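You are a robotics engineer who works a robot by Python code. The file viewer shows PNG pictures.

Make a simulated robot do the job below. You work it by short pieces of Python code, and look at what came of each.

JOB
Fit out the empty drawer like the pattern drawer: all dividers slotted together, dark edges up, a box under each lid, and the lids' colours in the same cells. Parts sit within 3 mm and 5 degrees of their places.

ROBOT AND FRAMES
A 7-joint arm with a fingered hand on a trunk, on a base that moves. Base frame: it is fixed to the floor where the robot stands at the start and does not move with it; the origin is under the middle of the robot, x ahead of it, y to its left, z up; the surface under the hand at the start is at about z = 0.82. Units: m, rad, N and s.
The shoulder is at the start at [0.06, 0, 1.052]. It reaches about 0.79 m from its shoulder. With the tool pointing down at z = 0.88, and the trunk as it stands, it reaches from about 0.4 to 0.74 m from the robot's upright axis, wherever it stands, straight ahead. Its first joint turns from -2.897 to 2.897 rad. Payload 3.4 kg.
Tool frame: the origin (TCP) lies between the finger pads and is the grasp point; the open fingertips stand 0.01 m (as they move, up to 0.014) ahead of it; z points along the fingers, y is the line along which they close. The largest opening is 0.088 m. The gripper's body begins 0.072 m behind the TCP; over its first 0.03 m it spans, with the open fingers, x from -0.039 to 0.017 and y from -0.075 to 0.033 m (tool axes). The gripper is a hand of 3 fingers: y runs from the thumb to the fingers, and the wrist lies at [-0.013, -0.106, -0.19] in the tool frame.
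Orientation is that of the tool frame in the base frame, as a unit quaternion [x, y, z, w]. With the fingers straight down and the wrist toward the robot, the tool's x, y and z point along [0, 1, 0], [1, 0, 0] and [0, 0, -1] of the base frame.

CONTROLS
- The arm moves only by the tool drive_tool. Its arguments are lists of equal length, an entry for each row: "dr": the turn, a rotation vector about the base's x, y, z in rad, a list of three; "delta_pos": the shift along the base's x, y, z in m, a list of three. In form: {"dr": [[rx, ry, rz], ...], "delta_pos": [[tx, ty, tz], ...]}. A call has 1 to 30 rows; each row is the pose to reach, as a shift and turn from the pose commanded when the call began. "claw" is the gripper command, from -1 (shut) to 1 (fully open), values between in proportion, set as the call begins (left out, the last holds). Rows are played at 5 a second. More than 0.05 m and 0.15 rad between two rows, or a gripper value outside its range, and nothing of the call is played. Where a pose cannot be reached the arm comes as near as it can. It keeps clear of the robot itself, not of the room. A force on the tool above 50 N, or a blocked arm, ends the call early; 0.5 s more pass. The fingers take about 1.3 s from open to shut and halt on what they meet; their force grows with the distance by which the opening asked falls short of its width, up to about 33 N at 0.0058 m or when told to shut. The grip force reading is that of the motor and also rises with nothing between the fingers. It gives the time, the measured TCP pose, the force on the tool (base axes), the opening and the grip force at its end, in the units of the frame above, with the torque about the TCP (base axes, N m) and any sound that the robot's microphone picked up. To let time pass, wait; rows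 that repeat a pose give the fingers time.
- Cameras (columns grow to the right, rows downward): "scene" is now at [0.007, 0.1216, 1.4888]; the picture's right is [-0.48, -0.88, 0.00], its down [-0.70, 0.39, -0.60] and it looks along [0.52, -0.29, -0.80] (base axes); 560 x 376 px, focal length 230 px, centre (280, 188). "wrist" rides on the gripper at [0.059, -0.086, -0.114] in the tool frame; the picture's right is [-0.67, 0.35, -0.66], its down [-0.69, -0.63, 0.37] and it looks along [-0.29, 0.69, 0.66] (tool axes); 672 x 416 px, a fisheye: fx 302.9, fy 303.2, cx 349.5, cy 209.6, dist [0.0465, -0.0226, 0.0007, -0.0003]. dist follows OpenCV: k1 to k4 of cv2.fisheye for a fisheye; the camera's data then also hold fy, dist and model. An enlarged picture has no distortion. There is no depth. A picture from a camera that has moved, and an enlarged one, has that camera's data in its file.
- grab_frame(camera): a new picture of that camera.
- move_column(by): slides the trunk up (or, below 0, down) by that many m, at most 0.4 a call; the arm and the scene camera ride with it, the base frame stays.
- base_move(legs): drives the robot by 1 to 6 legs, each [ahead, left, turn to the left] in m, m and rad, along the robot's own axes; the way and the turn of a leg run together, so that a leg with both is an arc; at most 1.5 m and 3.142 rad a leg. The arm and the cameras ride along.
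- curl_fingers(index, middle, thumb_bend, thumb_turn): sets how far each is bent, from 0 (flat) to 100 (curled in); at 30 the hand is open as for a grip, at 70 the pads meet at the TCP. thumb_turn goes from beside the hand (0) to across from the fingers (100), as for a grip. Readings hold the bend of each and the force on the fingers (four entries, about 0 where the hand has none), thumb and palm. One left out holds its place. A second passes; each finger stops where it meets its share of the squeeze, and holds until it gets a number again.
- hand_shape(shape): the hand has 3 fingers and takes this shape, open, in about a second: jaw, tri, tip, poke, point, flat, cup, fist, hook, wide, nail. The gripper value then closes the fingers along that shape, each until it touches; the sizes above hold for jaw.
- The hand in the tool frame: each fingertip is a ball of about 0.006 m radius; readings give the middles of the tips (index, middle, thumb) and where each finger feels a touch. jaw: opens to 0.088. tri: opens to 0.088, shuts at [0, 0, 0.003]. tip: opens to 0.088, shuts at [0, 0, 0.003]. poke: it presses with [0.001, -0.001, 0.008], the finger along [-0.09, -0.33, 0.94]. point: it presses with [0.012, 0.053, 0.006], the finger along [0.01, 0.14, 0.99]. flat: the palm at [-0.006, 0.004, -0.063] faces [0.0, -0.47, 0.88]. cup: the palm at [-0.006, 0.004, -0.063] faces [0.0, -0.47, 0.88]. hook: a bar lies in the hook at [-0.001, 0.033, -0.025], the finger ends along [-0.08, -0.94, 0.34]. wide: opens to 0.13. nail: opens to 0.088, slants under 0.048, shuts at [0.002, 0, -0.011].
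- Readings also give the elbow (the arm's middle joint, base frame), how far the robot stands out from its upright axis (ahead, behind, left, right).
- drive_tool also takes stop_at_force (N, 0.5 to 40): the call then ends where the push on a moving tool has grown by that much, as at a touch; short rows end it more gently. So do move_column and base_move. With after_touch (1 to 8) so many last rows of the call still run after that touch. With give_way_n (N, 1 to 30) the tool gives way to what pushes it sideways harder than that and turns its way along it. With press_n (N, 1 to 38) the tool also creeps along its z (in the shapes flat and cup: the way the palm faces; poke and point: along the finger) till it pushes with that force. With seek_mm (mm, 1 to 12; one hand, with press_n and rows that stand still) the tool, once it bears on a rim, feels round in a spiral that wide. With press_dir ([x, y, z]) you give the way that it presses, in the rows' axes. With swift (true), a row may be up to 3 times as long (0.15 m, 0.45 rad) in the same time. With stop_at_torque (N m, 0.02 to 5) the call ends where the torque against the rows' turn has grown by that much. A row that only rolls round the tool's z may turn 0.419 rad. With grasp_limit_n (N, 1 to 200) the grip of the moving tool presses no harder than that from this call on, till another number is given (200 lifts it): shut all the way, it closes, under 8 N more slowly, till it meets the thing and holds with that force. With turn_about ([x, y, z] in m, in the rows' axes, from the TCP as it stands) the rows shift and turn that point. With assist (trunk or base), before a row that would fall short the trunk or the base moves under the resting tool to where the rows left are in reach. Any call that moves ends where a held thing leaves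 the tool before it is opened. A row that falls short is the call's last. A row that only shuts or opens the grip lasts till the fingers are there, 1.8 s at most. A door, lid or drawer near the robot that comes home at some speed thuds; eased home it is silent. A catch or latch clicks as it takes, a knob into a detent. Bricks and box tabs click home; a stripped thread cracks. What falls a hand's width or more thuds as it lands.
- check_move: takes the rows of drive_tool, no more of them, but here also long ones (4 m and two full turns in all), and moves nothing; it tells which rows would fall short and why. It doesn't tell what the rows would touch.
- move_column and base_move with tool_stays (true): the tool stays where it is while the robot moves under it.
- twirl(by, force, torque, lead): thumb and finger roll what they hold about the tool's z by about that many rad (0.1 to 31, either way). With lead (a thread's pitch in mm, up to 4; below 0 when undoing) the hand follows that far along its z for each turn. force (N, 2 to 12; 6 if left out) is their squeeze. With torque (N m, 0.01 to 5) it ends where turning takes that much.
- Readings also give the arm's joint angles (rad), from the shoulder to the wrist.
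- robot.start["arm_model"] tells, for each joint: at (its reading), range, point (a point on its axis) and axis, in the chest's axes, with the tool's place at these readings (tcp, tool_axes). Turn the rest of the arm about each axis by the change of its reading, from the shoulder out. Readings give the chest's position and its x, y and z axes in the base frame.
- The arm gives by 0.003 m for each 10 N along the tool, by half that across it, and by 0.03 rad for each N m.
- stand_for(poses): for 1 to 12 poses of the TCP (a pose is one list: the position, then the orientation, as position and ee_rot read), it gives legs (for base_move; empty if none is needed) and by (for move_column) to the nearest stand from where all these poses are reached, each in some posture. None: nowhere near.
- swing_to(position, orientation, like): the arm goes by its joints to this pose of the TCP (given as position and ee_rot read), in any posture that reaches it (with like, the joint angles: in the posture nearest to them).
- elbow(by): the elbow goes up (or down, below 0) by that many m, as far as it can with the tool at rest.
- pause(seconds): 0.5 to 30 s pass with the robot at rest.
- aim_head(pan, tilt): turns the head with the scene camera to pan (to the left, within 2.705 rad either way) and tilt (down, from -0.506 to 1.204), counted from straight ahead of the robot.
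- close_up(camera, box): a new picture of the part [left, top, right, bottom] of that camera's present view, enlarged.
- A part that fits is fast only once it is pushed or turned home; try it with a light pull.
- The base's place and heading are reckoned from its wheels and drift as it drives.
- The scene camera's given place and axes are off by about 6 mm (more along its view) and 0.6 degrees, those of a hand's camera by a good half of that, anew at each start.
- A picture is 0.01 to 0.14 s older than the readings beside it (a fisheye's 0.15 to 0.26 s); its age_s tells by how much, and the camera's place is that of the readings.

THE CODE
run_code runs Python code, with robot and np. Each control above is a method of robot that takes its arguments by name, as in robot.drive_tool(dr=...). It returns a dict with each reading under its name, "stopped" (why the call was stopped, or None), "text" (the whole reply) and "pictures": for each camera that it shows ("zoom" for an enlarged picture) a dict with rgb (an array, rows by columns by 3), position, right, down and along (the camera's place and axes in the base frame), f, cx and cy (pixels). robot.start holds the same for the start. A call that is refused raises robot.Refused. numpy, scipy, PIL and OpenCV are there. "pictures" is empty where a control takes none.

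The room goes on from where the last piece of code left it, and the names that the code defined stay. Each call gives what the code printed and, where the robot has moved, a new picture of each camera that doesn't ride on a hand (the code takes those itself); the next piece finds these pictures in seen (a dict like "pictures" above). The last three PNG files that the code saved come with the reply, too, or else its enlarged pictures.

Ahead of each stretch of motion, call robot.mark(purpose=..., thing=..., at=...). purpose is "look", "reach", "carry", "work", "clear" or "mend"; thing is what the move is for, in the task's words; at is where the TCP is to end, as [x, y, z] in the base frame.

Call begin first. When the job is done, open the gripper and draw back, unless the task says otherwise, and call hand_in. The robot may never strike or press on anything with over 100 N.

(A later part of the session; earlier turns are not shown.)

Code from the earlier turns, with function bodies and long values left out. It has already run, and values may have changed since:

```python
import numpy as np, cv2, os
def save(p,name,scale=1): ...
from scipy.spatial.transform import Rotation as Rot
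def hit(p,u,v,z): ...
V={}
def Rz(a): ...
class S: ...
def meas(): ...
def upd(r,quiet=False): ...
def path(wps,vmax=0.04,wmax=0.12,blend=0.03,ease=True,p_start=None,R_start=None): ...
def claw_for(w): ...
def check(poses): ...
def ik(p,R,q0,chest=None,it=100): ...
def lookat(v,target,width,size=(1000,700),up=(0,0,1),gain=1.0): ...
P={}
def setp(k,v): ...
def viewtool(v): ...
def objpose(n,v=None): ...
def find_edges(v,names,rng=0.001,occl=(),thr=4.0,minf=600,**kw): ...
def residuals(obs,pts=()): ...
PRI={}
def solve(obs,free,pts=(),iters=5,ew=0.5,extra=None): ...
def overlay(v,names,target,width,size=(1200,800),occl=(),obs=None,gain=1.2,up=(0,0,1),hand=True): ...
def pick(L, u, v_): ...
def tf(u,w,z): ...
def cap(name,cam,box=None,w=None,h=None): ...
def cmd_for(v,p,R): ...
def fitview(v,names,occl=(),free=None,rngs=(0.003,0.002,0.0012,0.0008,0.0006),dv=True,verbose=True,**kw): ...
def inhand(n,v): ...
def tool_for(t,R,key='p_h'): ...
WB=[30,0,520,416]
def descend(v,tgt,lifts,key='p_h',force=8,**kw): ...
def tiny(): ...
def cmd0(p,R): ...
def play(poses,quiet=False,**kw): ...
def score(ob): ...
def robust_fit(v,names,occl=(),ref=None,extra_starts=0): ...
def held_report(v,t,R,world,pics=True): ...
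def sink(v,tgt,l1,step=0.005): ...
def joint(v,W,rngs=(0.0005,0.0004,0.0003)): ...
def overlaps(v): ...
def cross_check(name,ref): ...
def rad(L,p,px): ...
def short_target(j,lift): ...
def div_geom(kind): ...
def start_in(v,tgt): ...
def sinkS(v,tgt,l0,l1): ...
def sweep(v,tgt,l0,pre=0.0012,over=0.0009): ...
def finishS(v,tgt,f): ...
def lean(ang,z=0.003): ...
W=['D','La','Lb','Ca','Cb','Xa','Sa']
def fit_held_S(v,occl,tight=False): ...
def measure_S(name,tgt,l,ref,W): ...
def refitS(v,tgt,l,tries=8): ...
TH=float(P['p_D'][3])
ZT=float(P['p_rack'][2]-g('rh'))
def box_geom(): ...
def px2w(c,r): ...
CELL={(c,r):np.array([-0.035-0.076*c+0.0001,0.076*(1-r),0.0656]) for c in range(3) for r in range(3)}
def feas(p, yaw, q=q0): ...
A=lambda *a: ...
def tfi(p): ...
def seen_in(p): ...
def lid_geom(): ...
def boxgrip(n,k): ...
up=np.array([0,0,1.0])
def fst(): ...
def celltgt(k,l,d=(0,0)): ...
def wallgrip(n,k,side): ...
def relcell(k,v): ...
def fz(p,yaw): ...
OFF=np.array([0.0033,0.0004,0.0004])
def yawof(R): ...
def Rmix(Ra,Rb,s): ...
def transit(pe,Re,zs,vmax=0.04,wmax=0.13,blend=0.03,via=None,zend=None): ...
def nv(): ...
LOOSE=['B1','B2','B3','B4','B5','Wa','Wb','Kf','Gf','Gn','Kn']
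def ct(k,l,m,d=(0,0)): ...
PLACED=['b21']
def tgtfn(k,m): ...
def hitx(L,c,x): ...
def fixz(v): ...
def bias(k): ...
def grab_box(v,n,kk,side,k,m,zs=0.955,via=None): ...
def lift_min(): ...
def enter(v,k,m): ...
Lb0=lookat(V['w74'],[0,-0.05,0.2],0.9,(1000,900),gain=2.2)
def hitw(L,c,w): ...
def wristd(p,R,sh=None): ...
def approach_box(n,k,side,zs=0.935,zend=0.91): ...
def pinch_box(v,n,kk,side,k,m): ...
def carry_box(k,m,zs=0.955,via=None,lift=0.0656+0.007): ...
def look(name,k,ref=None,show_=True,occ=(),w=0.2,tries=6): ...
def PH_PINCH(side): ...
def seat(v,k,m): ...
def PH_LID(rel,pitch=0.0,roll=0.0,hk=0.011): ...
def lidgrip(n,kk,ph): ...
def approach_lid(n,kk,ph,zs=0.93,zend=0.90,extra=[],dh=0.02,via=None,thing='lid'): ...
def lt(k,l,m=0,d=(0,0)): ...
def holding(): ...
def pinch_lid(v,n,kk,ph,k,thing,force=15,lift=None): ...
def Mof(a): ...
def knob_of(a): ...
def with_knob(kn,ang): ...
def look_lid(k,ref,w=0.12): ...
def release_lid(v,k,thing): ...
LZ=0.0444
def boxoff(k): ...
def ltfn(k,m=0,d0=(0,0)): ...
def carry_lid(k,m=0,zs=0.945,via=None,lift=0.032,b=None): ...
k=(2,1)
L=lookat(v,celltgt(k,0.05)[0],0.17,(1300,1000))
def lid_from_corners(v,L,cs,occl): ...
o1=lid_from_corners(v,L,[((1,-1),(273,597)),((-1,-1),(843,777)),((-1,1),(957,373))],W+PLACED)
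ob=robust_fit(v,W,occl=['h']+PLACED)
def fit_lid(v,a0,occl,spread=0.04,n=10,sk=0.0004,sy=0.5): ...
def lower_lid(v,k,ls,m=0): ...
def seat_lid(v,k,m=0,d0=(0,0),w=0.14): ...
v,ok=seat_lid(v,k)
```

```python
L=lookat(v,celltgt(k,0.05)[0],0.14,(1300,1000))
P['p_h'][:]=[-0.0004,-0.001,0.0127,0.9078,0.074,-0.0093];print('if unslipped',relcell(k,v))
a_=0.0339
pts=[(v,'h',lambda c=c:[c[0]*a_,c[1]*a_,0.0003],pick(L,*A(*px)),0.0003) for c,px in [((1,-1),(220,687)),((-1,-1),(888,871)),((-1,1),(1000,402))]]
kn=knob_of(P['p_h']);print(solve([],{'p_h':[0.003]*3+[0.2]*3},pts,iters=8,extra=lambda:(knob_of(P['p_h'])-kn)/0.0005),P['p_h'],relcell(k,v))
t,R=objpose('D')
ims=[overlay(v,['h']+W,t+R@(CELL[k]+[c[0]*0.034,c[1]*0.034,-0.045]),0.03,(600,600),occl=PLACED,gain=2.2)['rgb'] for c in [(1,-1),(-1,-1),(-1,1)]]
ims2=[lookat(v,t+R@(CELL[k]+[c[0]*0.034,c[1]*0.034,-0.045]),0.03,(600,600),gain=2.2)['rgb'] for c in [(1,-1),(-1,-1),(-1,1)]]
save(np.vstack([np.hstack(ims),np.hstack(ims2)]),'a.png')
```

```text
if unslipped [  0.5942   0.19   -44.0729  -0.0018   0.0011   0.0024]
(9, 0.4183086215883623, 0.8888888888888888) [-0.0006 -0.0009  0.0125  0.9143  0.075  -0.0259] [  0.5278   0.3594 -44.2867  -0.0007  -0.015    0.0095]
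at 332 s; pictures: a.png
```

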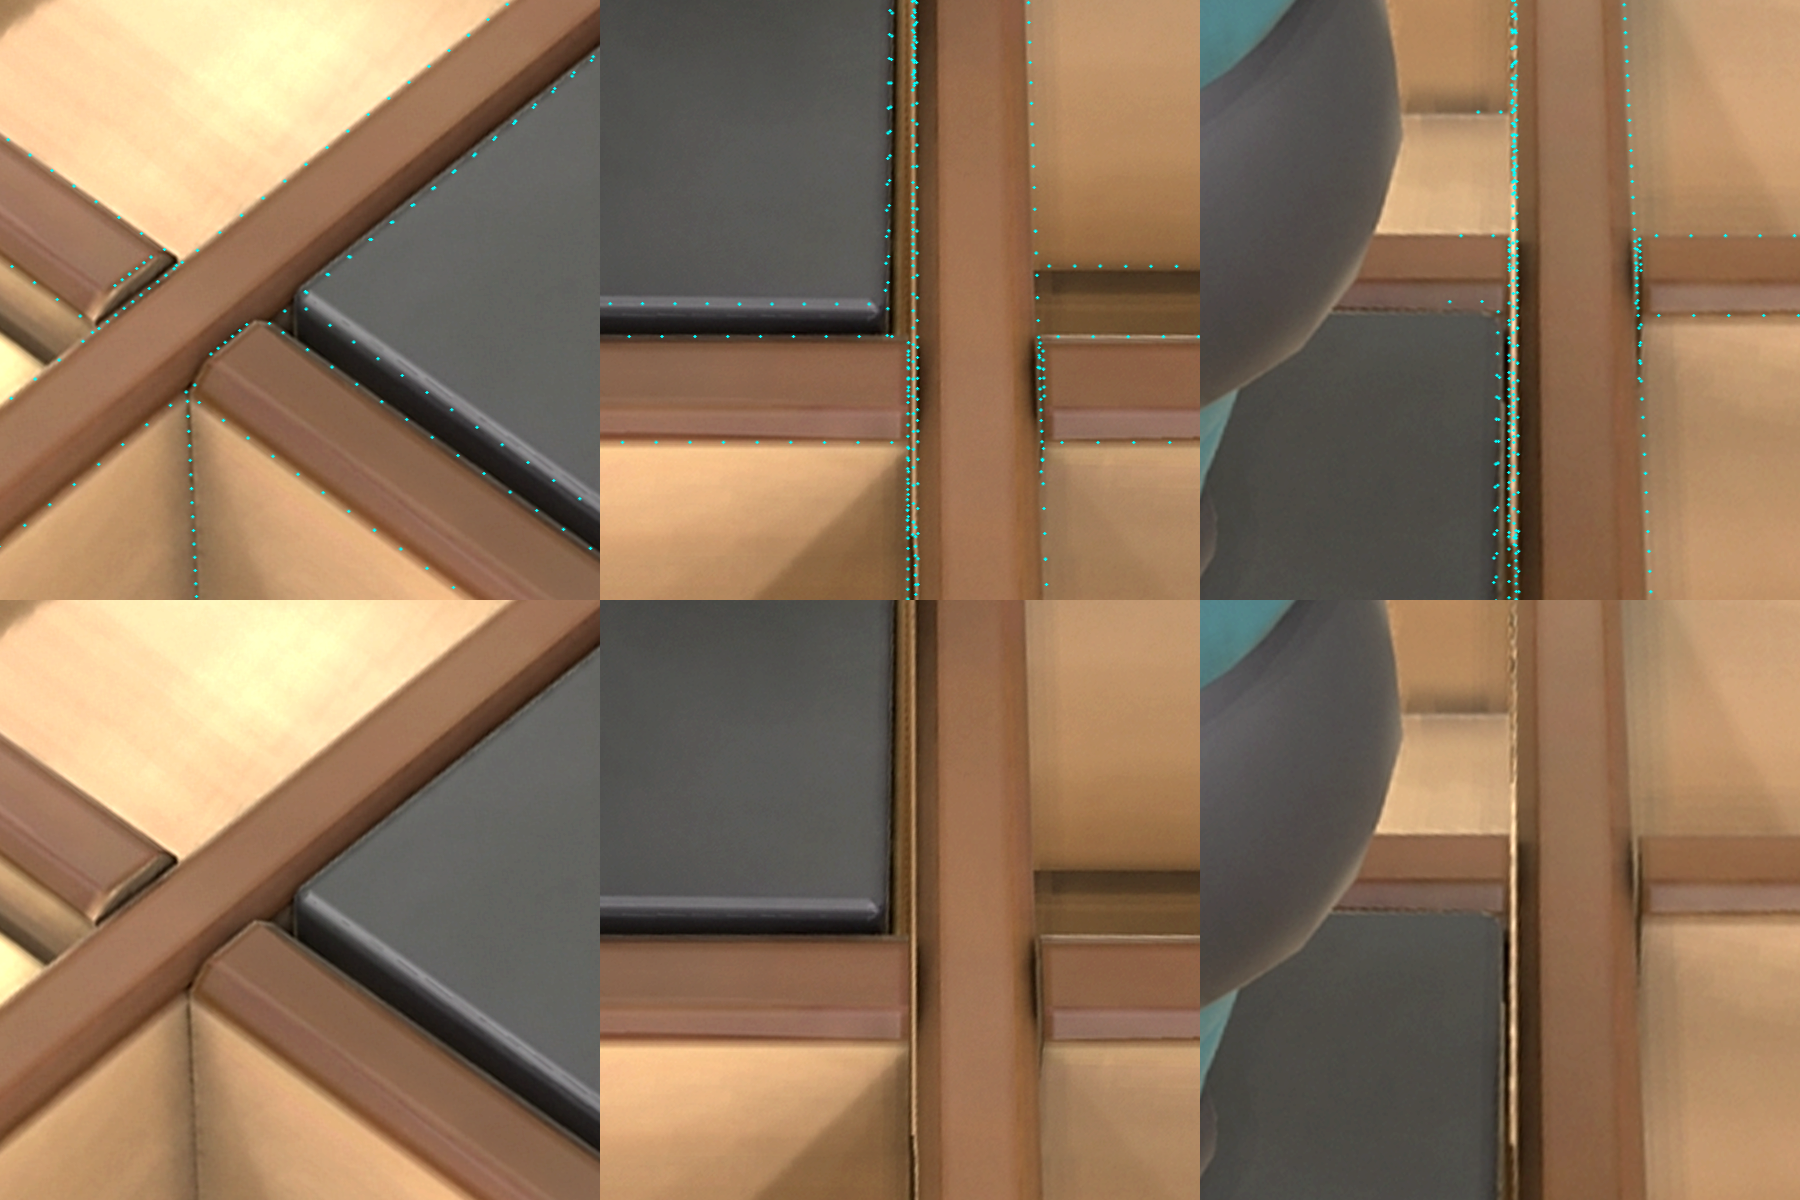

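```python
v=release_lid(v,k,'dark lid')
for z in (0.15,0.17,0.19): print(z,'column flange',[hit(Lb0,*A(*c),z)[:2].round(3) for c in [(352,430),(527,225),(243,350)]],'deck edge',[hit(Lb0,*A(*c),z)[:2].round(3) for c in [(640,255),(790,345),(400,520)]])
def rrect(x0,x1,y0,y1,r,n=40):
    pts=[]
    for cx,cy,a in [(x1-r,y1-r,0),(x0+r,y1-r,1),(x0+r,y0+r,2),(x1-r,y0+r,3)]:
        pts+=[(cx+r*np.cos((a+t)*np.pi/2),cy+r*np.sin((a+t)*np.pi/2)) for t in np.linspace(0,1,6)]
    pts=np.array(pts);out=[]
    for a,b in zip(pts,np.roll(pts,-1,0)): out+=list(a+(b-a)*np.linspace(0,1,max(2,int(np.linalg.norm(b-a)/0.004)))[:,None])
    return np.array(out)
BASE=rrect(-0.245,0.245,-0.237,0.237,0.03);CHEST=rrect(-0.11,0.174,-0.103,0.19,0.01);COL=rrect(-0.22,-0.10,-0.14,0.14,0.02)
def dbox(Q,lo,hi):
    d=np.maximum(np.array(lo)-Q,Q-np.array(hi));return (np.linalg.norm(np.maximum(d,0),axis=1)+np.minimum(d.max(1),0)).min()
def clear(u,w,phi):
    R=Rz(phi)[:2,:2];T=lambda Q:Q@R.T+[u,w]
    return dict(leg=dbox(T(BASE),[0.288,0.256],[0.35,0.32]),panel=min(dbox(T(CHEST),[0.264,-0.404],[0.286,-0.018]),dbox(T(CHEST),[0.28,-0.39],[0.53,-0.03]),dbox(T(CHEST),[0.232,-0.23],[0.27,-0.19])),col=0.227-T(COL)[:,0].max())
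LP={n:tfi(P['p_'+n][:3])[:2] for n in ['Wa','Wb','Kf','Gf']}
print('now',clear(0,0,-TH))
res=[]
for phi in np.arange(0.2,1.01,0.1):
    best=None
    for u in np.arange(0.0,0.2,0.005):
        for w in np.arange(-0.05,0.2,0.005):
            c=clear(u,w,phi)
            if c['leg']<0.022 or c['panel']<0.022 or c['col']<0.03: continue
            sh=np.array([u,w])+0.06*np.array([np.cos(phi),np.sin(phi)]);d={n:np.linalg.norm(p-sh) for n,p in LP.items()}
            s=max(d['Wa']-0.02,d['Wb'],d['Kf'],d['Gf']+0.02)
            if best is None or s<best[0]: best=(s,u,w,sh,d,c)
    if best: print(round(phi,2),round(best[1],3),round(best[2],3),best[3].round(3),{n:round(x,3) for n,x in best[4].items()},{n:round(x,3) for n,x in best[5].items()})
```

```text
2, 1.0]]
head pan, tilt: [-0.501, 0.932] [0.5, 0.4, 0.6]
   start 751 0.559 [-0.0009 -0.0016 -0.0004 -0.0019 -0.0001 -0.0009]
   start 756 0.564 [-0.0008 -0.0015 -0.0002 -0.0019 -0.0001 -0.0009]
   start 759 0.561 [-0.0008 -0.0015 -0.0002 -0.0019 -0.0001 -0.0009]
w111 (102, 0.2565559403582956, 0.9117647058823529) {'l21': 102}
p_l21      [-0.1868 -0.0004  0.0203  0.0079  0.0042  0.0005] +- [0.0001 0.0002 0.0003 0.0027 0.0042 0.0056]
[  0.1353  -0.401  -45.3313]
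0.15 column flange [array([-0.137, -0.104]), array([-0.138,  0.18 ]), array([-0.277, -0.104])] deck edge [array([-0.024,  0.221]), array([0.152, 0.226]), array([-0.044, -0.147])]
0.17 column flange [array([-0.13 , -0.109]), array([-0.131,  0.17 ]), array([-0.267, -0.108])] deck edge [array([-0.02,  0.21]), array([0.153, 0.214]), array([-0.038, -0.15 ])]
0.19 column flange [array([-0.122, -0.113]), array([-0.124,  0.159]), array([-0.257, -0.113])] deck edge [array([-0.015,  0.198]), array([0.154, 0.203]), array([-0.033, -0.153])]
now {'leg': np.float64(0.11359187306720794), 'panel': np.float64(0.06800221648259852), 'col': np.float64(0.27830137081467965)}
0.2 0.195 0.1 [0.254 0.112] {'Wa': np.float64(0.617), 'Wb': np.float64(0.57), 'Kf': np.float64(0.572), 'Gf': np.float64(0.584)} {'leg': np.float64(0.04), 'panel': np.float64(0.026), 'col': np.float64(0.106)}
0.3 0.195 0.095 [0.252 0.113] {'Wa': np.float64(0.618), 'Wb': np.float64(0.571), 'Kf': np.float64(0.573), 'Gf': np.float64(0.585)} {'leg': np.float64(0.03), 'panel': np.float64(0.025), 'col': np.float64(0.091)}
0.4 0.195 0.115 [0.25  0.138] {'Wa': np.float64(0.609), 'Wb': np.float64(0.567), 'Kf': np.float64(0.578), 'Gf': np.float64(0.596)} {'leg': np.float64(0.022), 'panel': np.float64(0.046), 'col': np.float64(0.076)}
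0.5 0.195 0.14 [0.248 0.169] {'Wa': np.float64(0.6), 'Wb': np.float64(0.563), 'Kf': np.float64(0.585), 'Gf': np.float64(0.609)} {'leg': np.float64(0.023), 'panel': np.float64(0.069), 'col': np.float64(0.06)}
0.6 0.195 0.155 [0.245 0.189] {'Wa': np.float64(0.596), 'Wb': np.float64(0.563), 'Kf': np.float64(0.592), 'Gf': np.float64(0.62)} {'leg': np.float64(0.024), 'panel': np.float64(0.079), 'col': np.float64(0.043)}
0.7 0.19 0.165 [0.236 0.204] {'Wa': np.float64(0.599), 'Wb': np.float64(0.57), 'Kf': np.float64(0.603), 'Gf': np.float64(0.634)} {'leg': np.float64(0.023), 'panel': np.float64(0.085), 'col': np.float64(0.032)}
0.8 0.135 0.03 [0.177 0.073] {'Wa': np.float64(0.704), 'Wb': np.float64(0.655), 'Kf': np.float64(0.647), 'Gf': np.float64(0.648)} {'leg': np.float64(0.024), 'panel': np.float64(0.023), 'col': np.float64(0.07)}
0.9 0.14 0.03 [0.177 0.077] {'Wa': np.float64(0.701), 'Wb': np.float64(0.653), 'Kf': np.float64(0.647), 'Gf': np.float64(0.648)} {'leg': np.float64(0.024), 'panel': np.float64(0.024), 'col': np.float64(0.048)}
1.0 0.14 0.03 [0.172 0.08 ] {'Wa': np.float64(0.704), 'Wb': np.float64(0.657), 'Kf': np.float64(0.652), 'Gf': np.float64(0.654)} {'leg': np.float64(0.025), 'panel': np.float64(0.027), 'col': np.float64(0.031)}
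at 334 s; pictures: scene, b.png
```

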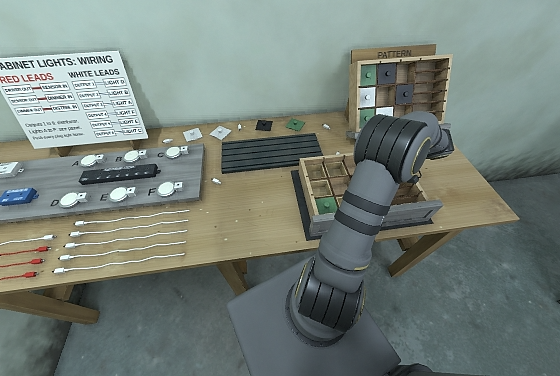

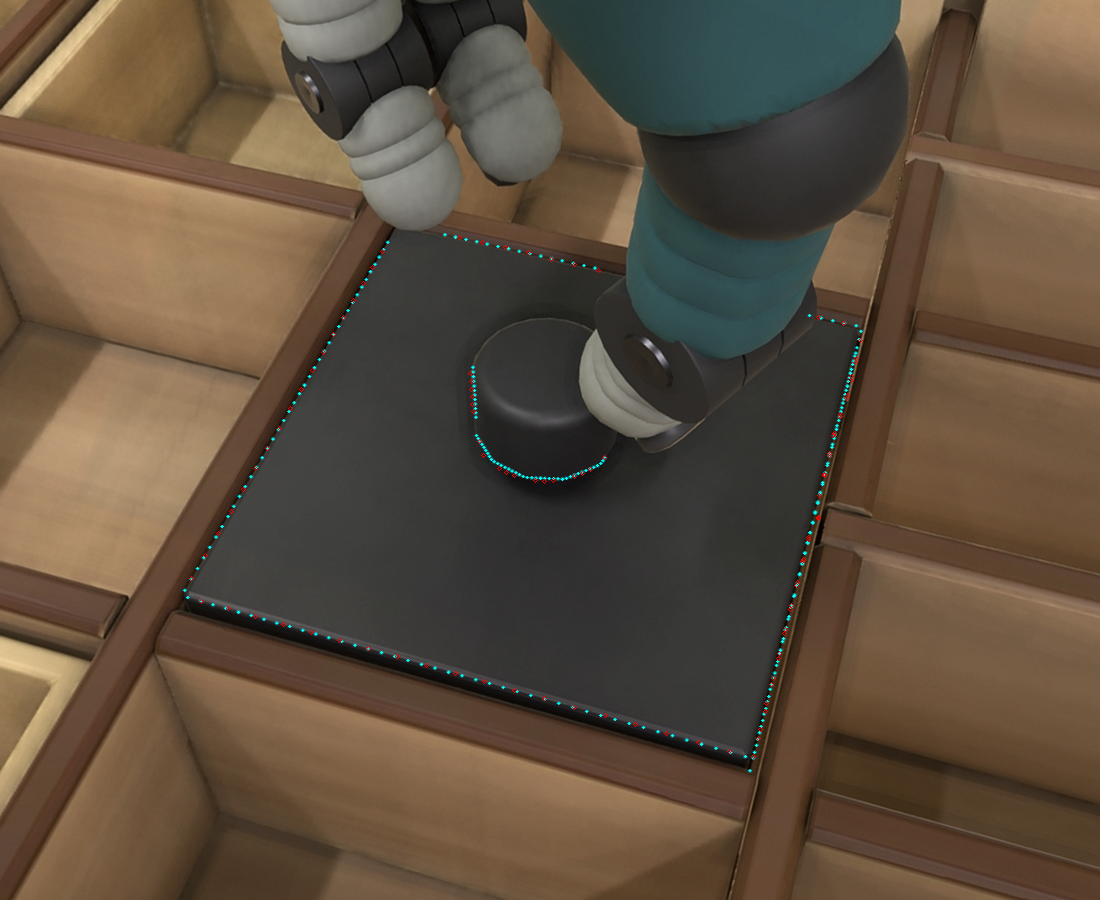

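```python
LEG=rrect(0.288,0.35,0.256,0.32,0.001)
def clear(u,w,phi):
    R=Rz(phi)[:2,:2];T=lambda Q:Q@R.T+[u,w]
    return dict(leg=float(dbox((LEG-[u,w])@R,[-0.215,-0.207],[0.215,0.207])-0.03),panel=float(min(dbox(T(CHEST),[0.264,-0.404],[0.286,-0.018]),dbox(T(CHEST),[0.28,-0.39],[0.53,-0.03]),dbox(T(CHEST),[0.232,-0.23],[0.27,-0.19]))),col=float(0.227-T(COL)[:,0].max()))
for phi in np.arange(0.25,1.0,0.1):
    best=None
    for u in np.arange(0.0,0.17,0.004):
        for w in np.arange(-0.05,0.2,0.004):
            c=clear(u,w,phi)
            if c['leg']<0.02 or c['panel']<0.024 or c['col']<0.03: continue
            sh=np.array([u,w])+0.06*np.array([np.cos(phi),np.sin(phi)]);d={n:float(np.linalg.norm(p-sh)) for n,p in LP.items()}
            s=max(d['Wa']-0.02,d['Wb'],d['Kf'],d['Gf']+0.02)
            if best is None or s<best[0]: best=(s,u,w,sh,d,c)
    if best: print(round(phi,2),round(best[1],3),round(best[2],3),best[3].round(3),{n:round(x,3) for n,x in best[4].items()},{n:round(x,3) for n,x in best[5].items()})
print(S.last['robot x, y, heading'],S.last['chest position'],S.last['trunk travel left (down, up)'])
tiny()
```

```text
0.25 0.06 0.078 [0.118 0.093] {'Wa': 0.748, 'Wb': 0.706, 'Kf': 0.706, 'Gf': 0.709} {'leg': 0.02, 'panel': 0.042, 'col': 0.234}
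0.35 0.076 0.062 [0.132 0.083] {'Wa': 0.74, 'Wb': 0.695, 'Kf': 0.692, 'Gf': 0.693} {'leg': 0.021, 'panel': 0.037, 'col': 0.203}
0.45 0.096 0.042 [0.15  0.068] {'Wa': 0.73, 'Wb': 0.682, 'Kf': 0.674, 'Gf': 0.673} {'leg': 0.021, 'panel': 0.024, 'col': 0.167}
0.55 0.108 0.042 [0.159 0.073] {'Wa': 0.719, 'Wb': 0.671, 'Kf': 0.665, 'Gf': 0.665} {'leg': 0.021, 'panel': 0.03, 'col': 0.139}
0.65 0.12 0.038 [0.168 0.074] {'Wa': 0.711, 'Wb': 0.663, 'Kf': 0.657, 'Gf': 0.657} {'leg': 0.021, 'panel': 0.029, 'col': 0.11}
0.75 0.132 0.034 [0.176 0.075] {'Wa': 0.703, 'Wb': 0.655, 'Kf': 0.648, 'Gf': 0.649} {'leg': 0.021, 'panel': 0.025, 'col': 0.081}
0.85 0.136 0.034 [0.176 0.079] {'Wa': 0.702, 'Wb': 0.654, 'Kf': 0.649, 'Gf': 0.65} {'leg': 0.023, 'panel': 0.027, 'col': 0.06}
0.95 0.14 0.034 [0.175 0.083] {'Wa': 0.701, 'Wb': 0.654, 'Kf': 0.649, 'Gf': 0.652} {'leg': 0.022, 'panel': 0.028, 'col': 0.039}
[0.0003, 0.0013, -0.003] [0.0004, -0.0006, 1.0501] [-0.524, 0.066]
at 334 s; pictures: z.png
```

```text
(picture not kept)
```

```python
goal=(0.123,0.036,0.70);print(clear(*goal))
dth=goal[2]+TH
# displacement in the present robot axes
dxy=tf(goal[0],goal[1],0)[:2];print(dxy,dth)
def arc(a,l,th,s=1.0):
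    t=th*s;Vm=np.array([[np.sin(t),-(1-np.cos(t))],[1-np.cos(t),np.sin(t)]])/th;return Vm@[a,l]
leg1=np.linalg.solve(np.array([[np.sin(dth),-(1-np.cos(dth))],[1-np.cos(dth),np.sin(dth)]])/dth,dxy-0.04*np.array([np.cos(dth),np.sin(dth)]));print(leg1)
for s in (0.25,0.5,0.75,1.0):
    a=tfi(np.r_[arc(*leg1,dth,s),0]);b=tfi(np.r_[leg1*s,0])
    print(s,{n:round(x,3) for n,x in clear(a[0],a[1],-TH+dth*s).items()},{n:round(x,3) for n,x in clear(b[0],b[1],-TH+dth*s).items()})
tiny()
```

```text
{'leg': 0.023338479985402394, 'panel': 0.02917958724035867, 'col': 0.09852630033856893}
[ 0.1279 -0.0086] 0.3481171411004779
[ 0.0855 -0.0377]
0.25 {'leg': 0.104, 'panel': 0.043, 'col': 0.241} {'leg': 0.104, 'panel': 0.043, 'col': 0.241}
0.5 {'leg': 0.092, 'panel': 0.026, 'col': 0.204} {'leg': 0.094, 'panel': 0.024, 'col': 0.204}
0.75 {'leg': 0.079, 'panel': 0.027, 'col': 0.166} {'leg': 0.084, 'panel': 0.02, 'col': 0.166}
1.0 {'leg': 0.063, 'panel': 0.029, 'col': 0.129} {'leg': 0.073, 'panel': 0.016, 'col': 0.128}
at 334 s; pictures: z.png
```

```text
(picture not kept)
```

```python
robot.mark(purpose='reach',thing='green lid',at=[float(x) for x in P['p_Gf'][:3]+[0,0,0.014]])
r=upd(robot.move_column(by=0.05));print(r['chest position'])
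r=upd(robot.base_move(legs=[[0.0845,-0.031,0.348]]));print(r['robot x, y, heading'],r['chest position'],r['stopped'],r['text'][-200:])
S.p,S.R=meas();S.p=S.p-OFF
sv=cap('s10','scene')
setp('dv_s10',np.zeros(6));PRI['dv_s10']=np.zeros(6)
save(overlay(sv,W+PLACED+['Wa','Wb','Kf','Gf'],tf(0.55,0.0,0.85),0.95,(1500,1100),hand=True),'a.png')
```

```text
time_s 335.5 | position [0.304, -0.3539, 0.9632] | ee_rot [0.486, 0.873, 0.01, 0.036] | contact_force [0.1, -0.3, -0.6] | wrist_torque [-0.01, 0.0, -0.01] | opening 0.0274 | grasp_force 0.1 | finger forces [0.0, 0.0, 0.1, 0.0, 0.1, 0.0] | joint angles [0.874, 0.621, -0.463, 1.62, 0.99, 1.328, -2.299] | stopped None
[-0.0011, -0.0005, 1.1011]
time_s 337.1 | position [0.4924, -0.246, 0.9639] | ee_rot [0.33, 0.943, 0.015, 0.035] | contact_force [0.0, 0.2, 0.2] | wrist_torque [-0.01, 0.0, 0.02] | opening 0.0274 | grasp_force 0.0 | finger forces [0.1, 0.1, 0.0, 0.1, 0.0, 0.0] | joint angles [0.874, 0.62, -0.464, 1.623, 0.988, 1.326, -2.3] | stopped None
[0.0872, -0.013, 0.343] [0.087, -0.0156, 1.1016] None ds out: [0.353, 0.263, 0.274, 0.469]
chest position: [0.087, -0.0156, 1.1016]
chest axes: [[0.9412, 0.3379, 0.0009], [-0.3379, 0.9412, 0.0001], [-0.0008, -0.0004, 1.0]]
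head pan, tilt: [-0.501, 0.932]
at 337 s; pictures: scene, a.png
```

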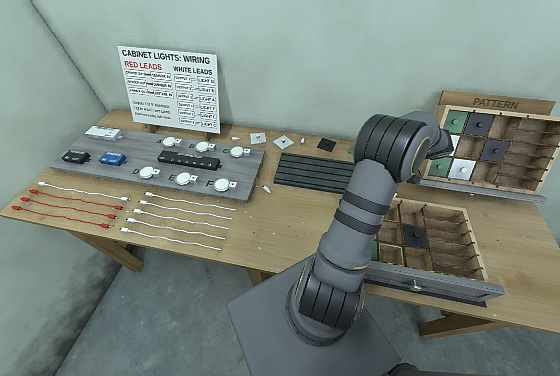

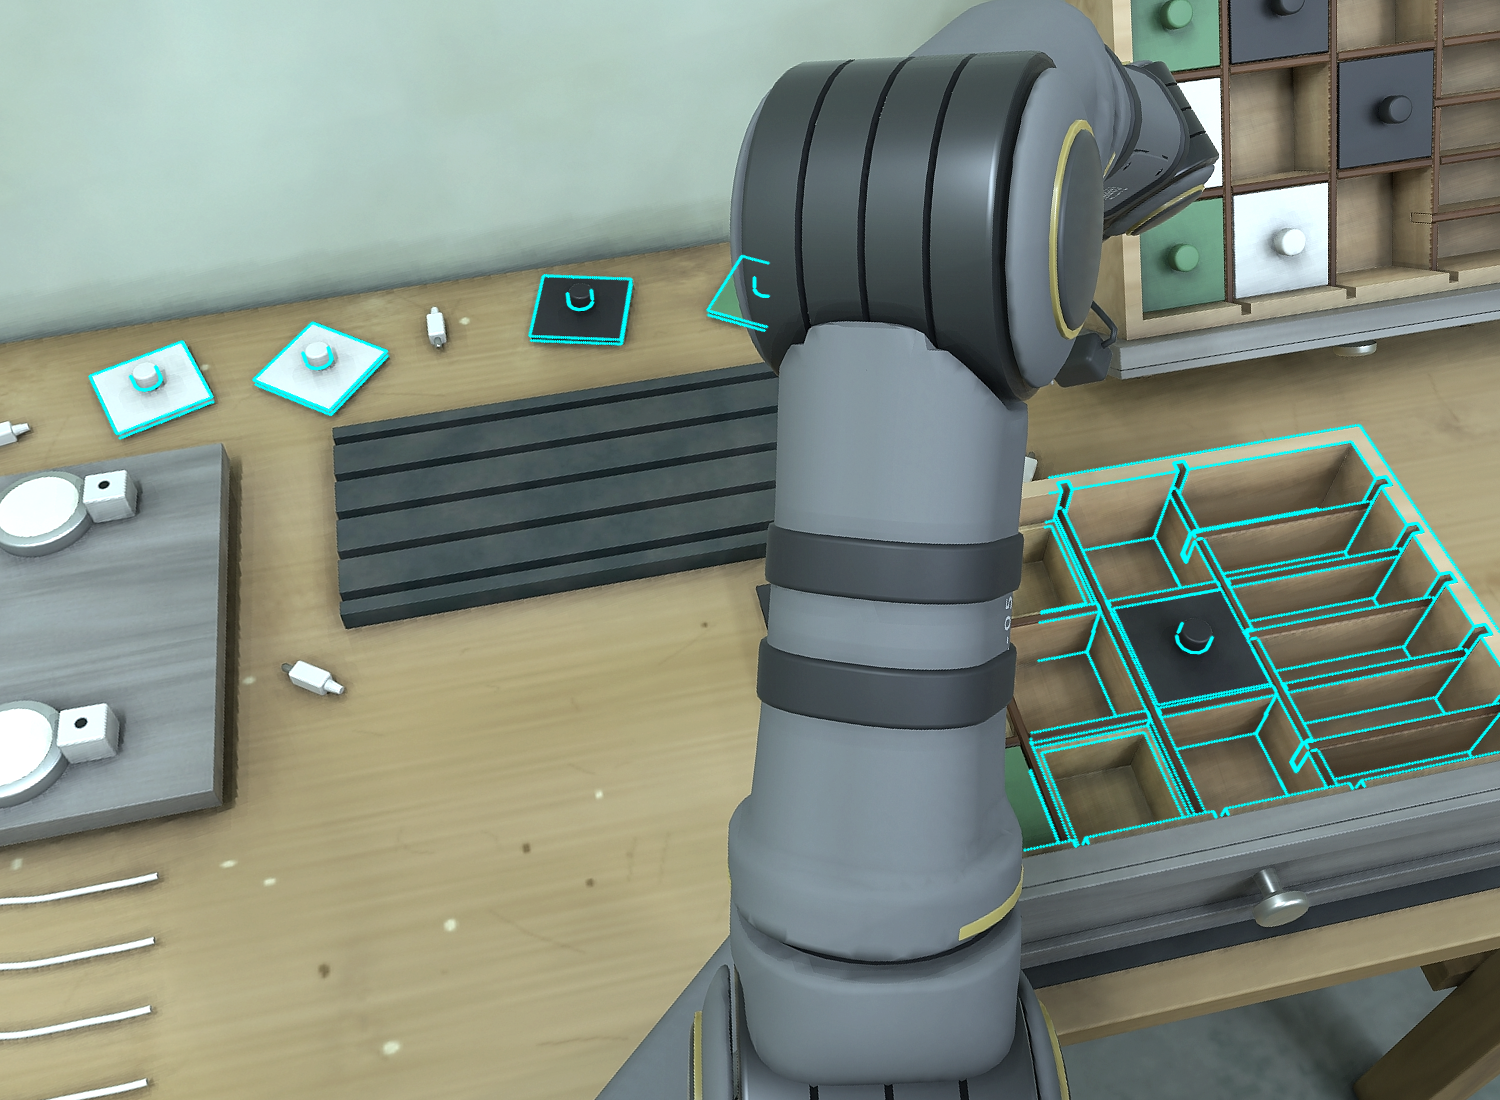

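```python
ob=fitview(sv,W+['l21','Wa','Wb','Kf'],occl=['b10','b12','l02'],rngs=(0.002,0.0012,0.0008))
x,y,h=r['chest position'][0]+0.001,r['chest position'][1]+0.0005,0.3446
Rr=Rz(h)[:2,:2];d=Rr.T@(dxy-[x,y]);print(d)
a=tfi(np.r_[np.array([x,y])+Rr@d,0]);print(clear(a[0],a[1],h-TH))
r=upd(robot.base_move(legs=[[float(d[0]),float(d[1]),0.0]]));print(r['robot x, y, heading'],r['chest position'],r['stopped'],r['text'][-100:])
S.p,S.R=meas();S.p=S.p-OFF
sv=cap('s11','scene')
setp('dv_s11',np.zeros(6));PRI['dv_s11']=np.zeros(6)
ob=fitview(sv,W+['l21','Wa','Wb','Kf'],occl=['b10','b12','l02'],rngs=(0.003,0.002,0.0012,0.0008))
save(overlay(sv,W+PLACED+['Wa','Wb','Kf','Gf'],tf(0.5,0.0,0.85),0.95,(1500,1100),hand=True),'a.png')
```

```text
s10 (2041, 0.3096724404669167, 1.0) {'D': 582, 'La': 152, 'Lb': 182, 'Ca': 35, 'Cb': 145, 'Xa': 240, 'Sa': 57, 'Sb': 54, 'Sc': 78, 'l21': 106, 'Wa': 125, 'Wb': 144, 'Kf': 141}
dv_s10     [ 0.0004 -0.001   0.0026 -0.001  -0.0013 -0.0006] +- [0.0005 0.0005 0.0003 0.0004 0.0004 0.0004]
[ 0.0397 -0.0074]
{'leg': 0.023118189582313264, 'panel': 0.028900388156772396, 'col': 0.09911599850626346}
time_s 338.1 | position [0.5312, -0.2406, 0.9649] | ee_rot [0.33, 0.943, 0.015, 0.035] | contact_force [0.6, 0.8, 0.0] | wrist_torque [-0.01, 0.01, -0.01] | opening 0.0274 | grasp_force 0.1 | finger forces [0.0, 0.0, 0.1, 0.0, 0.1, 0.0] | joint angles [0.874, 0.62, -0.464, 1.623, 0.988, 1.328, -2.3] | stopped None
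[0.1265, -0.0075, 0.341] [0.1256, -0.0095, 1.1015] None 0.3377, 0.0015], [-0.3377, 0.9413, 0.0001], [-0.0014, -0.0006, 1.0]]
head pan, tilt: [-0.501, 0.932]
s11 (2185, 0.3258561097307328, 0.9986270022883296) {'D': 626, 'La': 179, 'Lb': 198, 'Ca': 89, 'Cb': 147, 'Xa': 245, 'Sa': 65, 'Sb': 53, 'Sc': 79, 'l21': 97, 'Wa': 119, 'Wb': 144, 'Kf': 144}
dv_s11     [ 0.0002 -0.001   0.0022 -0.0009 -0.0007 -0.0005] +- [0.0005 0.0005 0.0002 0.0004 0.0003 0.0004]
at 338 s; pictures: scene, a.png
```

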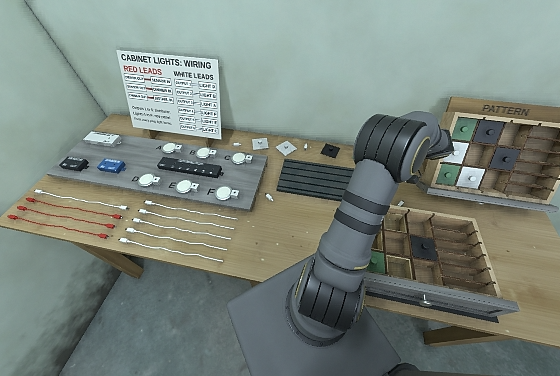

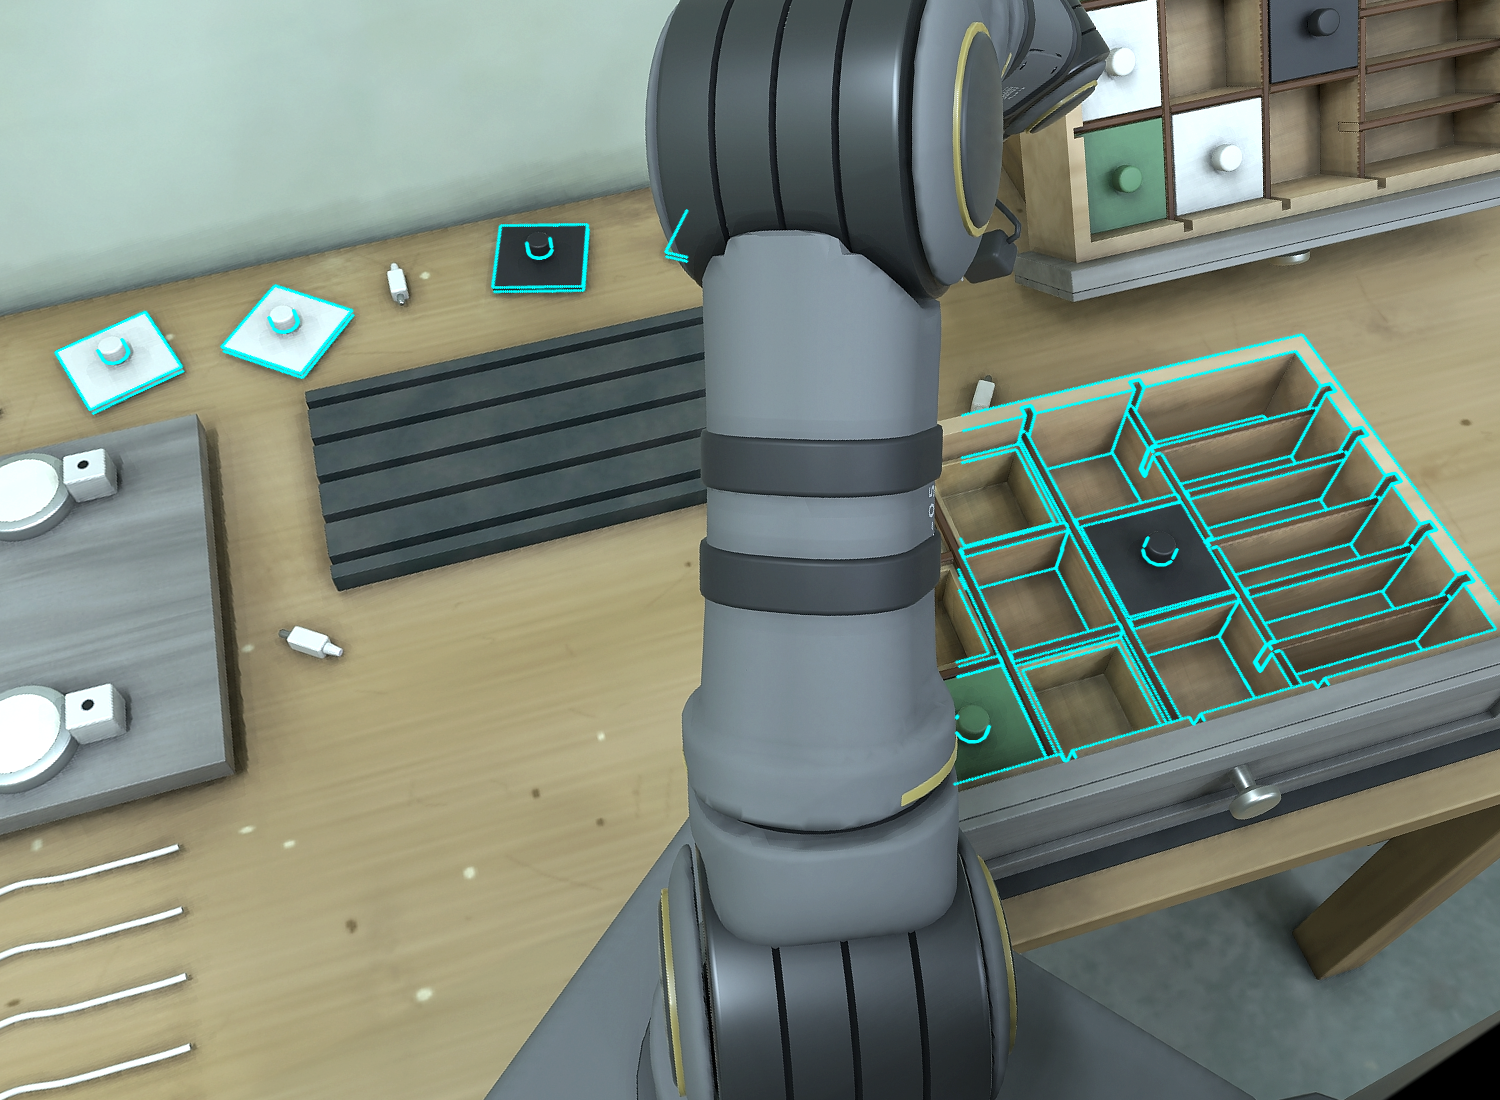

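```python
for n,cs in (('Kf',[(100,225),(650,210)]),('Gf',[(100,180),(600,128)])):
    uw={'Kf':(0.86,0.065),'Gf':(0.84,-0.075)}[n];L=lookat(V['s5'],tf(*uw,ZT+0.01),0.14,(700,500));print('wall foot',[tfi(hit(L,*A(*c),ZT)).round(3) for c in cs])
q_=np.array(S.last['joint angles'])
np.set_printoptions(precision=2,suppress=True,linewidth=170)
for n,kk,rel,pitch,roll,k,m in [('Gf',0,0.95,0.1,0.08,(0,0),0),('Gf',0,0.95,0.12,0.1,(0,0),0),('Kf',0,-0.1,0.06,0,(1,0),1),('Kf',0,0.0,0.06,0,(1,0),1),('Wb',0,0.86,0.06,0,(0,1),0),('Wa',0,0.15,0.2,0,(1,2),0),('Wa',0,0.15,0.25,0,(1,2),0),('Wa',0,0.3,0.22,0.08,(1,2),0)]:
    ph=PH_LID(rel,pitch,roll);p,R=lidgrip(n,kk,ph);pc,Rc_=tool_for(*lt(k,0,m))
    qq=q_.copy()
    for s in np.linspace(0.1,1,10): qq,e=ik(S.p+(pc-S.p)*s,Rmix(S.R,Rc_,s),qq)
    print(n,rel,pitch,roll,'yaw %.2f'%yawof(R),'wrist %.4f %.4f'%(wristd(p,R),wristd(p+up*0.08,R)),'finger u %.3f'%tfi(p+R@[-0.009,0.047,-0.03])[0],'| cell wrist %.3f'%wristd(pc,Rc_),qq,round(e,3))
np.set_printoptions(precision=4,suppress=True,linewidth=170)
tiny()
```

```text
wall foot [array([0.885, 0.115, 0.821]), array([0.884, 0.002, 0.821])]
wall foot [array([ 0.888, -0.033,  0.821]), array([ 0.884, -0.138,  0.821])]
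Gf 0.95 0.1 0.08 yaw -0.00 wrist 0.5592 0.5533 finger u 0.851 | cell wrist 0.348 [ 1.03  0.55 -0.51  2.1   1.21  1.12 -2.66] 0.0
Gf 0.95 0.12 0.1 yaw 0.00 wrist 0.5545 0.5483 finger u 0.850 | cell wrist 0.345 [ 1.05  0.55 -0.5   2.11  1.23  1.13 -2.71] 0.0
Kf -0.1 0.06 0 yaw -0.72 wrist 0.5494 0.5441 finger u 0.864 | cell wrist 0.467 [ 1.16  0.88 -0.5   1.5   0.84  1.53 -2.73] 0.0
Kf 0.0 0.06 0 yaw -0.62 wrist 0.5463 0.5410 finger u 0.866 | cell wrist 0.475 [ 1.16  0.9  -0.49  1.45  0.79  1.56 -2.78] 0.0
Wb 0.86 0.06 0 yaw -0.18 wrist 0.5509 0.5457 finger u 0.848 | cell wrist 0.301 [ 1.07  0.44 -0.62  2.29  1.11  1.1  -2.68] 0.0
Wa 0.15 0.2 0 yaw 0.14 wrist 0.5781 0.5706 finger u 0.845 | cell wrist 0.264 [ 1.4   0.48 -0.77  2.45  1.44  1.19 -2.78] 0.0
Wa 0.15 0.25 0 yaw 0.14 wrist 0.5713 0.5626 finger u 0.843 | cell wrist 0.266 [ 1.45  0.52 -0.75  2.44  1.46  1.26 -2.82] 0.0
Wa 0.3 0.22 0.08 yaw 0.30 wrist 0.5769 0.5690 finger u 0.840 | cell wrist 0.272 [ 1.43  0.51 -0.75  2.42  1.39  1.25 -2.91] 0.0
at 338 s; pictures: z.png
```

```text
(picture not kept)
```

```python
def approach_lid(n,kk,ph,zs=0.93,zend=0.90,extra=[],dh=0.02,via=None,thing='lid'):
    pg,Rg=cmd0(*lidgrip(n,kk,ph));pe=pg+up*(dh+0.006)
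    if S.p[2]>zs: ps=path([(np.r_[pe[:2],zend],Rg),(pe,Rg)],vmax=0.04,wmax=0.13)
    else: ps=transit(pe,Rg,zs,zend=zend,via=via)
    ps+=[(pg+up*(dh+0.001),Rg),(pg+up*dh,Rg)]
    c=check(ps+[(pg,Rg),(pg+up*0.04,Rg)]);print(len(ps),'yaw',yawof(Rg),'wrist',wristd(pg+OFF,Rg),c[:300])
    if not c.startswith('every'): return None
    robot.mark(purpose='reach',thing=thing,at=[float(x) for x in pg])
    r=play(ps+[ps[-1]],claw=claw_for(0.03))
    v=cap(nv(),'wrist',WB);ob=robust_fit(v,[n]);
    oth=[m for m in LOOSE if m!=n and np.linalg.norm(P['p_'+m][:2]-pg[:2])<0.35]+extra
    ob=fitview(v,[n]+oth,free={'p_'+n:[0.001,0.001,0.0002,0.01,0.002,0.002]},rngs=(0.002,0.001,0.0006))
    print('off',viewtool(v)[0]-S.p,inhand(n,v))
    save(overlay(v,[n]+oth,P['p_'+n][:3]+[0,0,0.015],0.16,(1200,900),obs=ob),'a.png');return v
ph=PH_LID(0.95,0.08,0.06)
v=approach_lid('Gf',0,ph,zend=0.895,thing='green lid')
```

```text
11 yaw -0.002013557689261648 wrist 0.563698180769789 every row is in reach
fingertips at the last pose, as now bent (base frame): [[0.756, -0.337, 0.879], [0.756, -0.351, 0.88], [0.717, -0.341, 0.877]]
time_s 340.5 | position [0.7359, -0.3407, 0.8606] | ee_rot [0.706, 0.707, 0.009, 0.049] | contact_force [-0.1, 0.3, 0.0] | wrist_torque [-0.01, -0.02, 0.01] | opening 0.0307 | grasp_force 0.1 | finger forces [0.1, 0.0, 0.0, 0.1, 0.0, 0.1] | joint angles [0.866, 1.347, -0.473, 0.679, 1.236, 0.764, -1.29] | stopped None
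   start 39 0.245 [-0.0012  0.0003  0.0008 -0.0013  0.0003  0.0014]
   start 59 0.525 [-0.0018 -0.0012  0.0019  0.0006  0.0013  0.0007]
   start 59 0.524 [-0.0018 -0.0012  0.0019  0.0006  0.0013  0.0007]
w112 (403, 0.3988145958213856, 0.9975186104218362) {'Gf': 124, 'Wb': 136, 'Kf': 143}
p_Gf       [ 0.7345 -0.3435  0.8285 -0.9581  0.0007  0.0006] +- [0.0002 0.0002 0.0002 0.0023 0.0018 0.0018]
dv_w112    [ 0.0002 -0.0014 -0.0003 -0.0003  0.0013  0.0011] +- [0.0007 0.0017 0.0008 0.0003 0.0002 0.0004]
off [ 0.0046  0.0022 -0.0004] [-0.0017 -0.005   0.0327  0.9564  0.0941 -0.039 ]
at 341 s; pictures: scene, a.png
```

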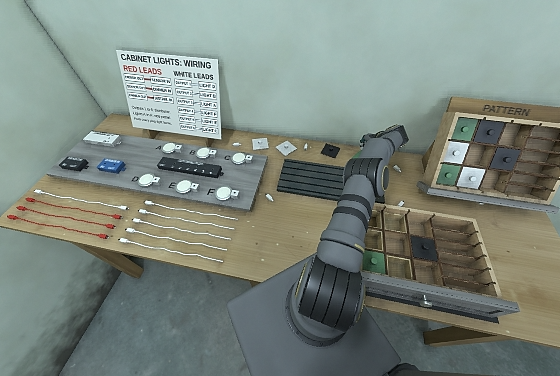

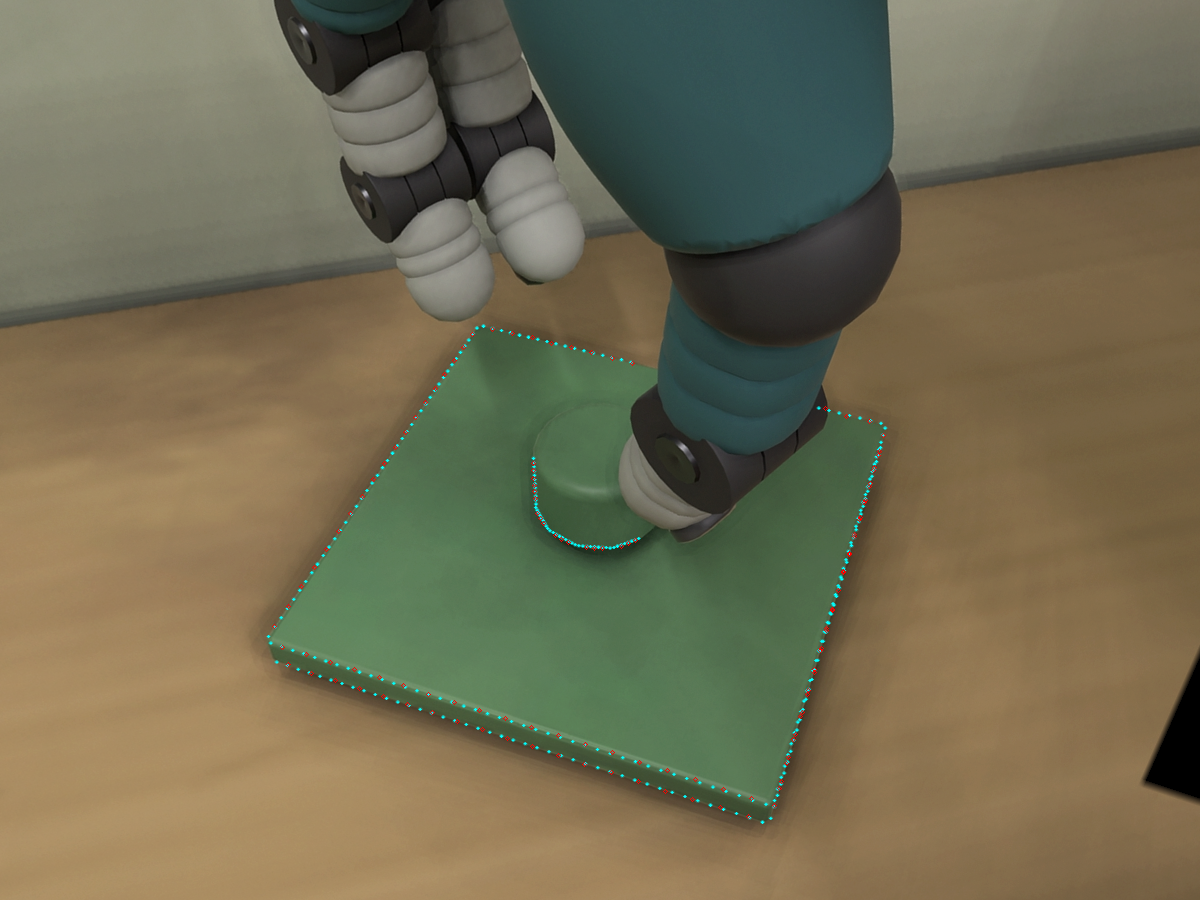

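```python
OFF=np.array([0.004,0.0016,-0.0001])
def carry_lid(k,m=0,zs=0.945,via=None,lift=0.033,b=None):
    ph_,Rh=cmd0(*tool_for(*lt(k,lift,m,bias(k) if b is None else b)))
    ps=transit(ph_+up*0.003,Rh,zs,vmax=0.035,wmax=0.11,blend=0.025,via=via)+[(ph_,Rh)]
    c=check(ps)
    if not c.startswith('every'): print(c);return None
    r=play(ps+[ps[-1]]*2);fst()
    if not holding(): print('LOST');return None
    v=cap(nv(),'wrist',WB);ob=robust_fit(v,W,occl=['h']+PLACED)
    o1=fit_lid(v,P['p_h'].copy(),W+PLACED,n=24,spread=0.045,sy=1.3);print('rel',relcell(k,v),'off',viewtool(v)[0]-S.p)
    save(overlay(v,['h']+W,celltgt(k,0.05)[0],0.17,(1300,1000),obs=o1+ob,occl=PLACED,gain=1.6),'a.png');return v
k=(0,0);m=0
v=pinch_lid(v,'Gf',0,ph,k,'green lid',force=20)
if v is not None: v=carry_lid(k,m,zs=0.942,b=bias(k)*1.5)
```

```text
corr [-0.0022 -0.0018 -0.0191]
{'touch': [[0.0032, 0.0077, 0.0025], [-0.0058, 0.0058, 0.0026], [-0.001, -0.0094, 0.002]], 'finger forces': [8.4, 6.3, 0.1, 0.1, 12.3, 0.0], 'opening': 0.0105, 'grasp_force': 14.5, 'mean force': [0.25, -0.06, 0.16], 'fingertips': [[0.0058, 0.0111, 0.0036], [-0.009, 0.0098, 0.0026], [0.0005, -0.0118, 0.0018]]}
{'touch': [[0.0026, 0.0082, 0.0031], [-0.0067, 0.0062, 0.0023], [0.0001, -0.0089, 0.0018]], 'finger forces': [8.5, 6.2, 0.0, 0.0, 12.3, 0.0], 'opening': 0.0108, 'grasp_force': 14.1, 'mean force': None, 'fingertips': [[0.0058, 0.0111, 0.0036], [-0.009, 0.0098, 0.0026], [0.0005, -0.0118, 0.0018]]}
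held 1 62 104 0.333 [ 0.0004 -0.0013  0.0119  0.9368  0.0966 -0.0346]
nominal [-0.0008 -0.0011  0.0137  0.95    0.0953 -0.0302]
time_s 348.0 | position [0.4237, -0.2401, 0.9199] | ee_rot [0.473, 0.879, 0.024, 0.043] | contact_force [0.4, 0.2, 0.0] | wrist_torque [0.02, 0.02, -0.01] | opening 0.0092 | grasp_force 13.9 | finger forces [11.0, 7.0, 0.1, 0.0, 11.9, 0.0] | joint angles [0.988, 0.464, -0.56, 2.089, 1.119, 1.148, -2.529] | stopped None
{'touch': [[0.0044, 0.0089, 0.0031], [-0.0074, 0.0066, 0.0028], [0.0011, -0.0086, 0.002]], 'finger forces': [11.0, 7.0, 0.1, 0.0, 11.9, 0.0], 'opening': 0.0092, 'grasp_force': 13.9, 'mean force': [-0.24, -0.11, -0.51], 'fingertips': [[0.0054, 0.0105, 0.0027], [-0.01, 0.0076, 0.0029], [0.0005, -0.0118, 0.0018]]}
   start 388 0.416 [-0.0009 -0.0027  0.0015  0.0008  0.0006 -0.0004]
   start 387 0.422 [-0.0009 -0.0027  0.0016  0.0008  0.0006 -0.0004]
   start 387 0.423 [-0.0009 -0.0027  0.0016  0.0008  0.0006 -0.0004]
    59.3 94 [ 0.001  -0.0012  0.0121  0.892   0.1204 -0.0346]
    56.0 104 [ 0.0007 -0.001   0.0121  0.8936  0.1013 -0.041 ]
    55.2 105 [ 0.0006 -0.001   0.0121  0.8951  0.0967 -0.0427]
rel [ -1.2938  -2.0261 -75.6355   0.0256  -0.0032  -0.044 ] off [ 0.0048  0.0018 -0.0016]
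at 348 s; pictures: scene, a.png
```

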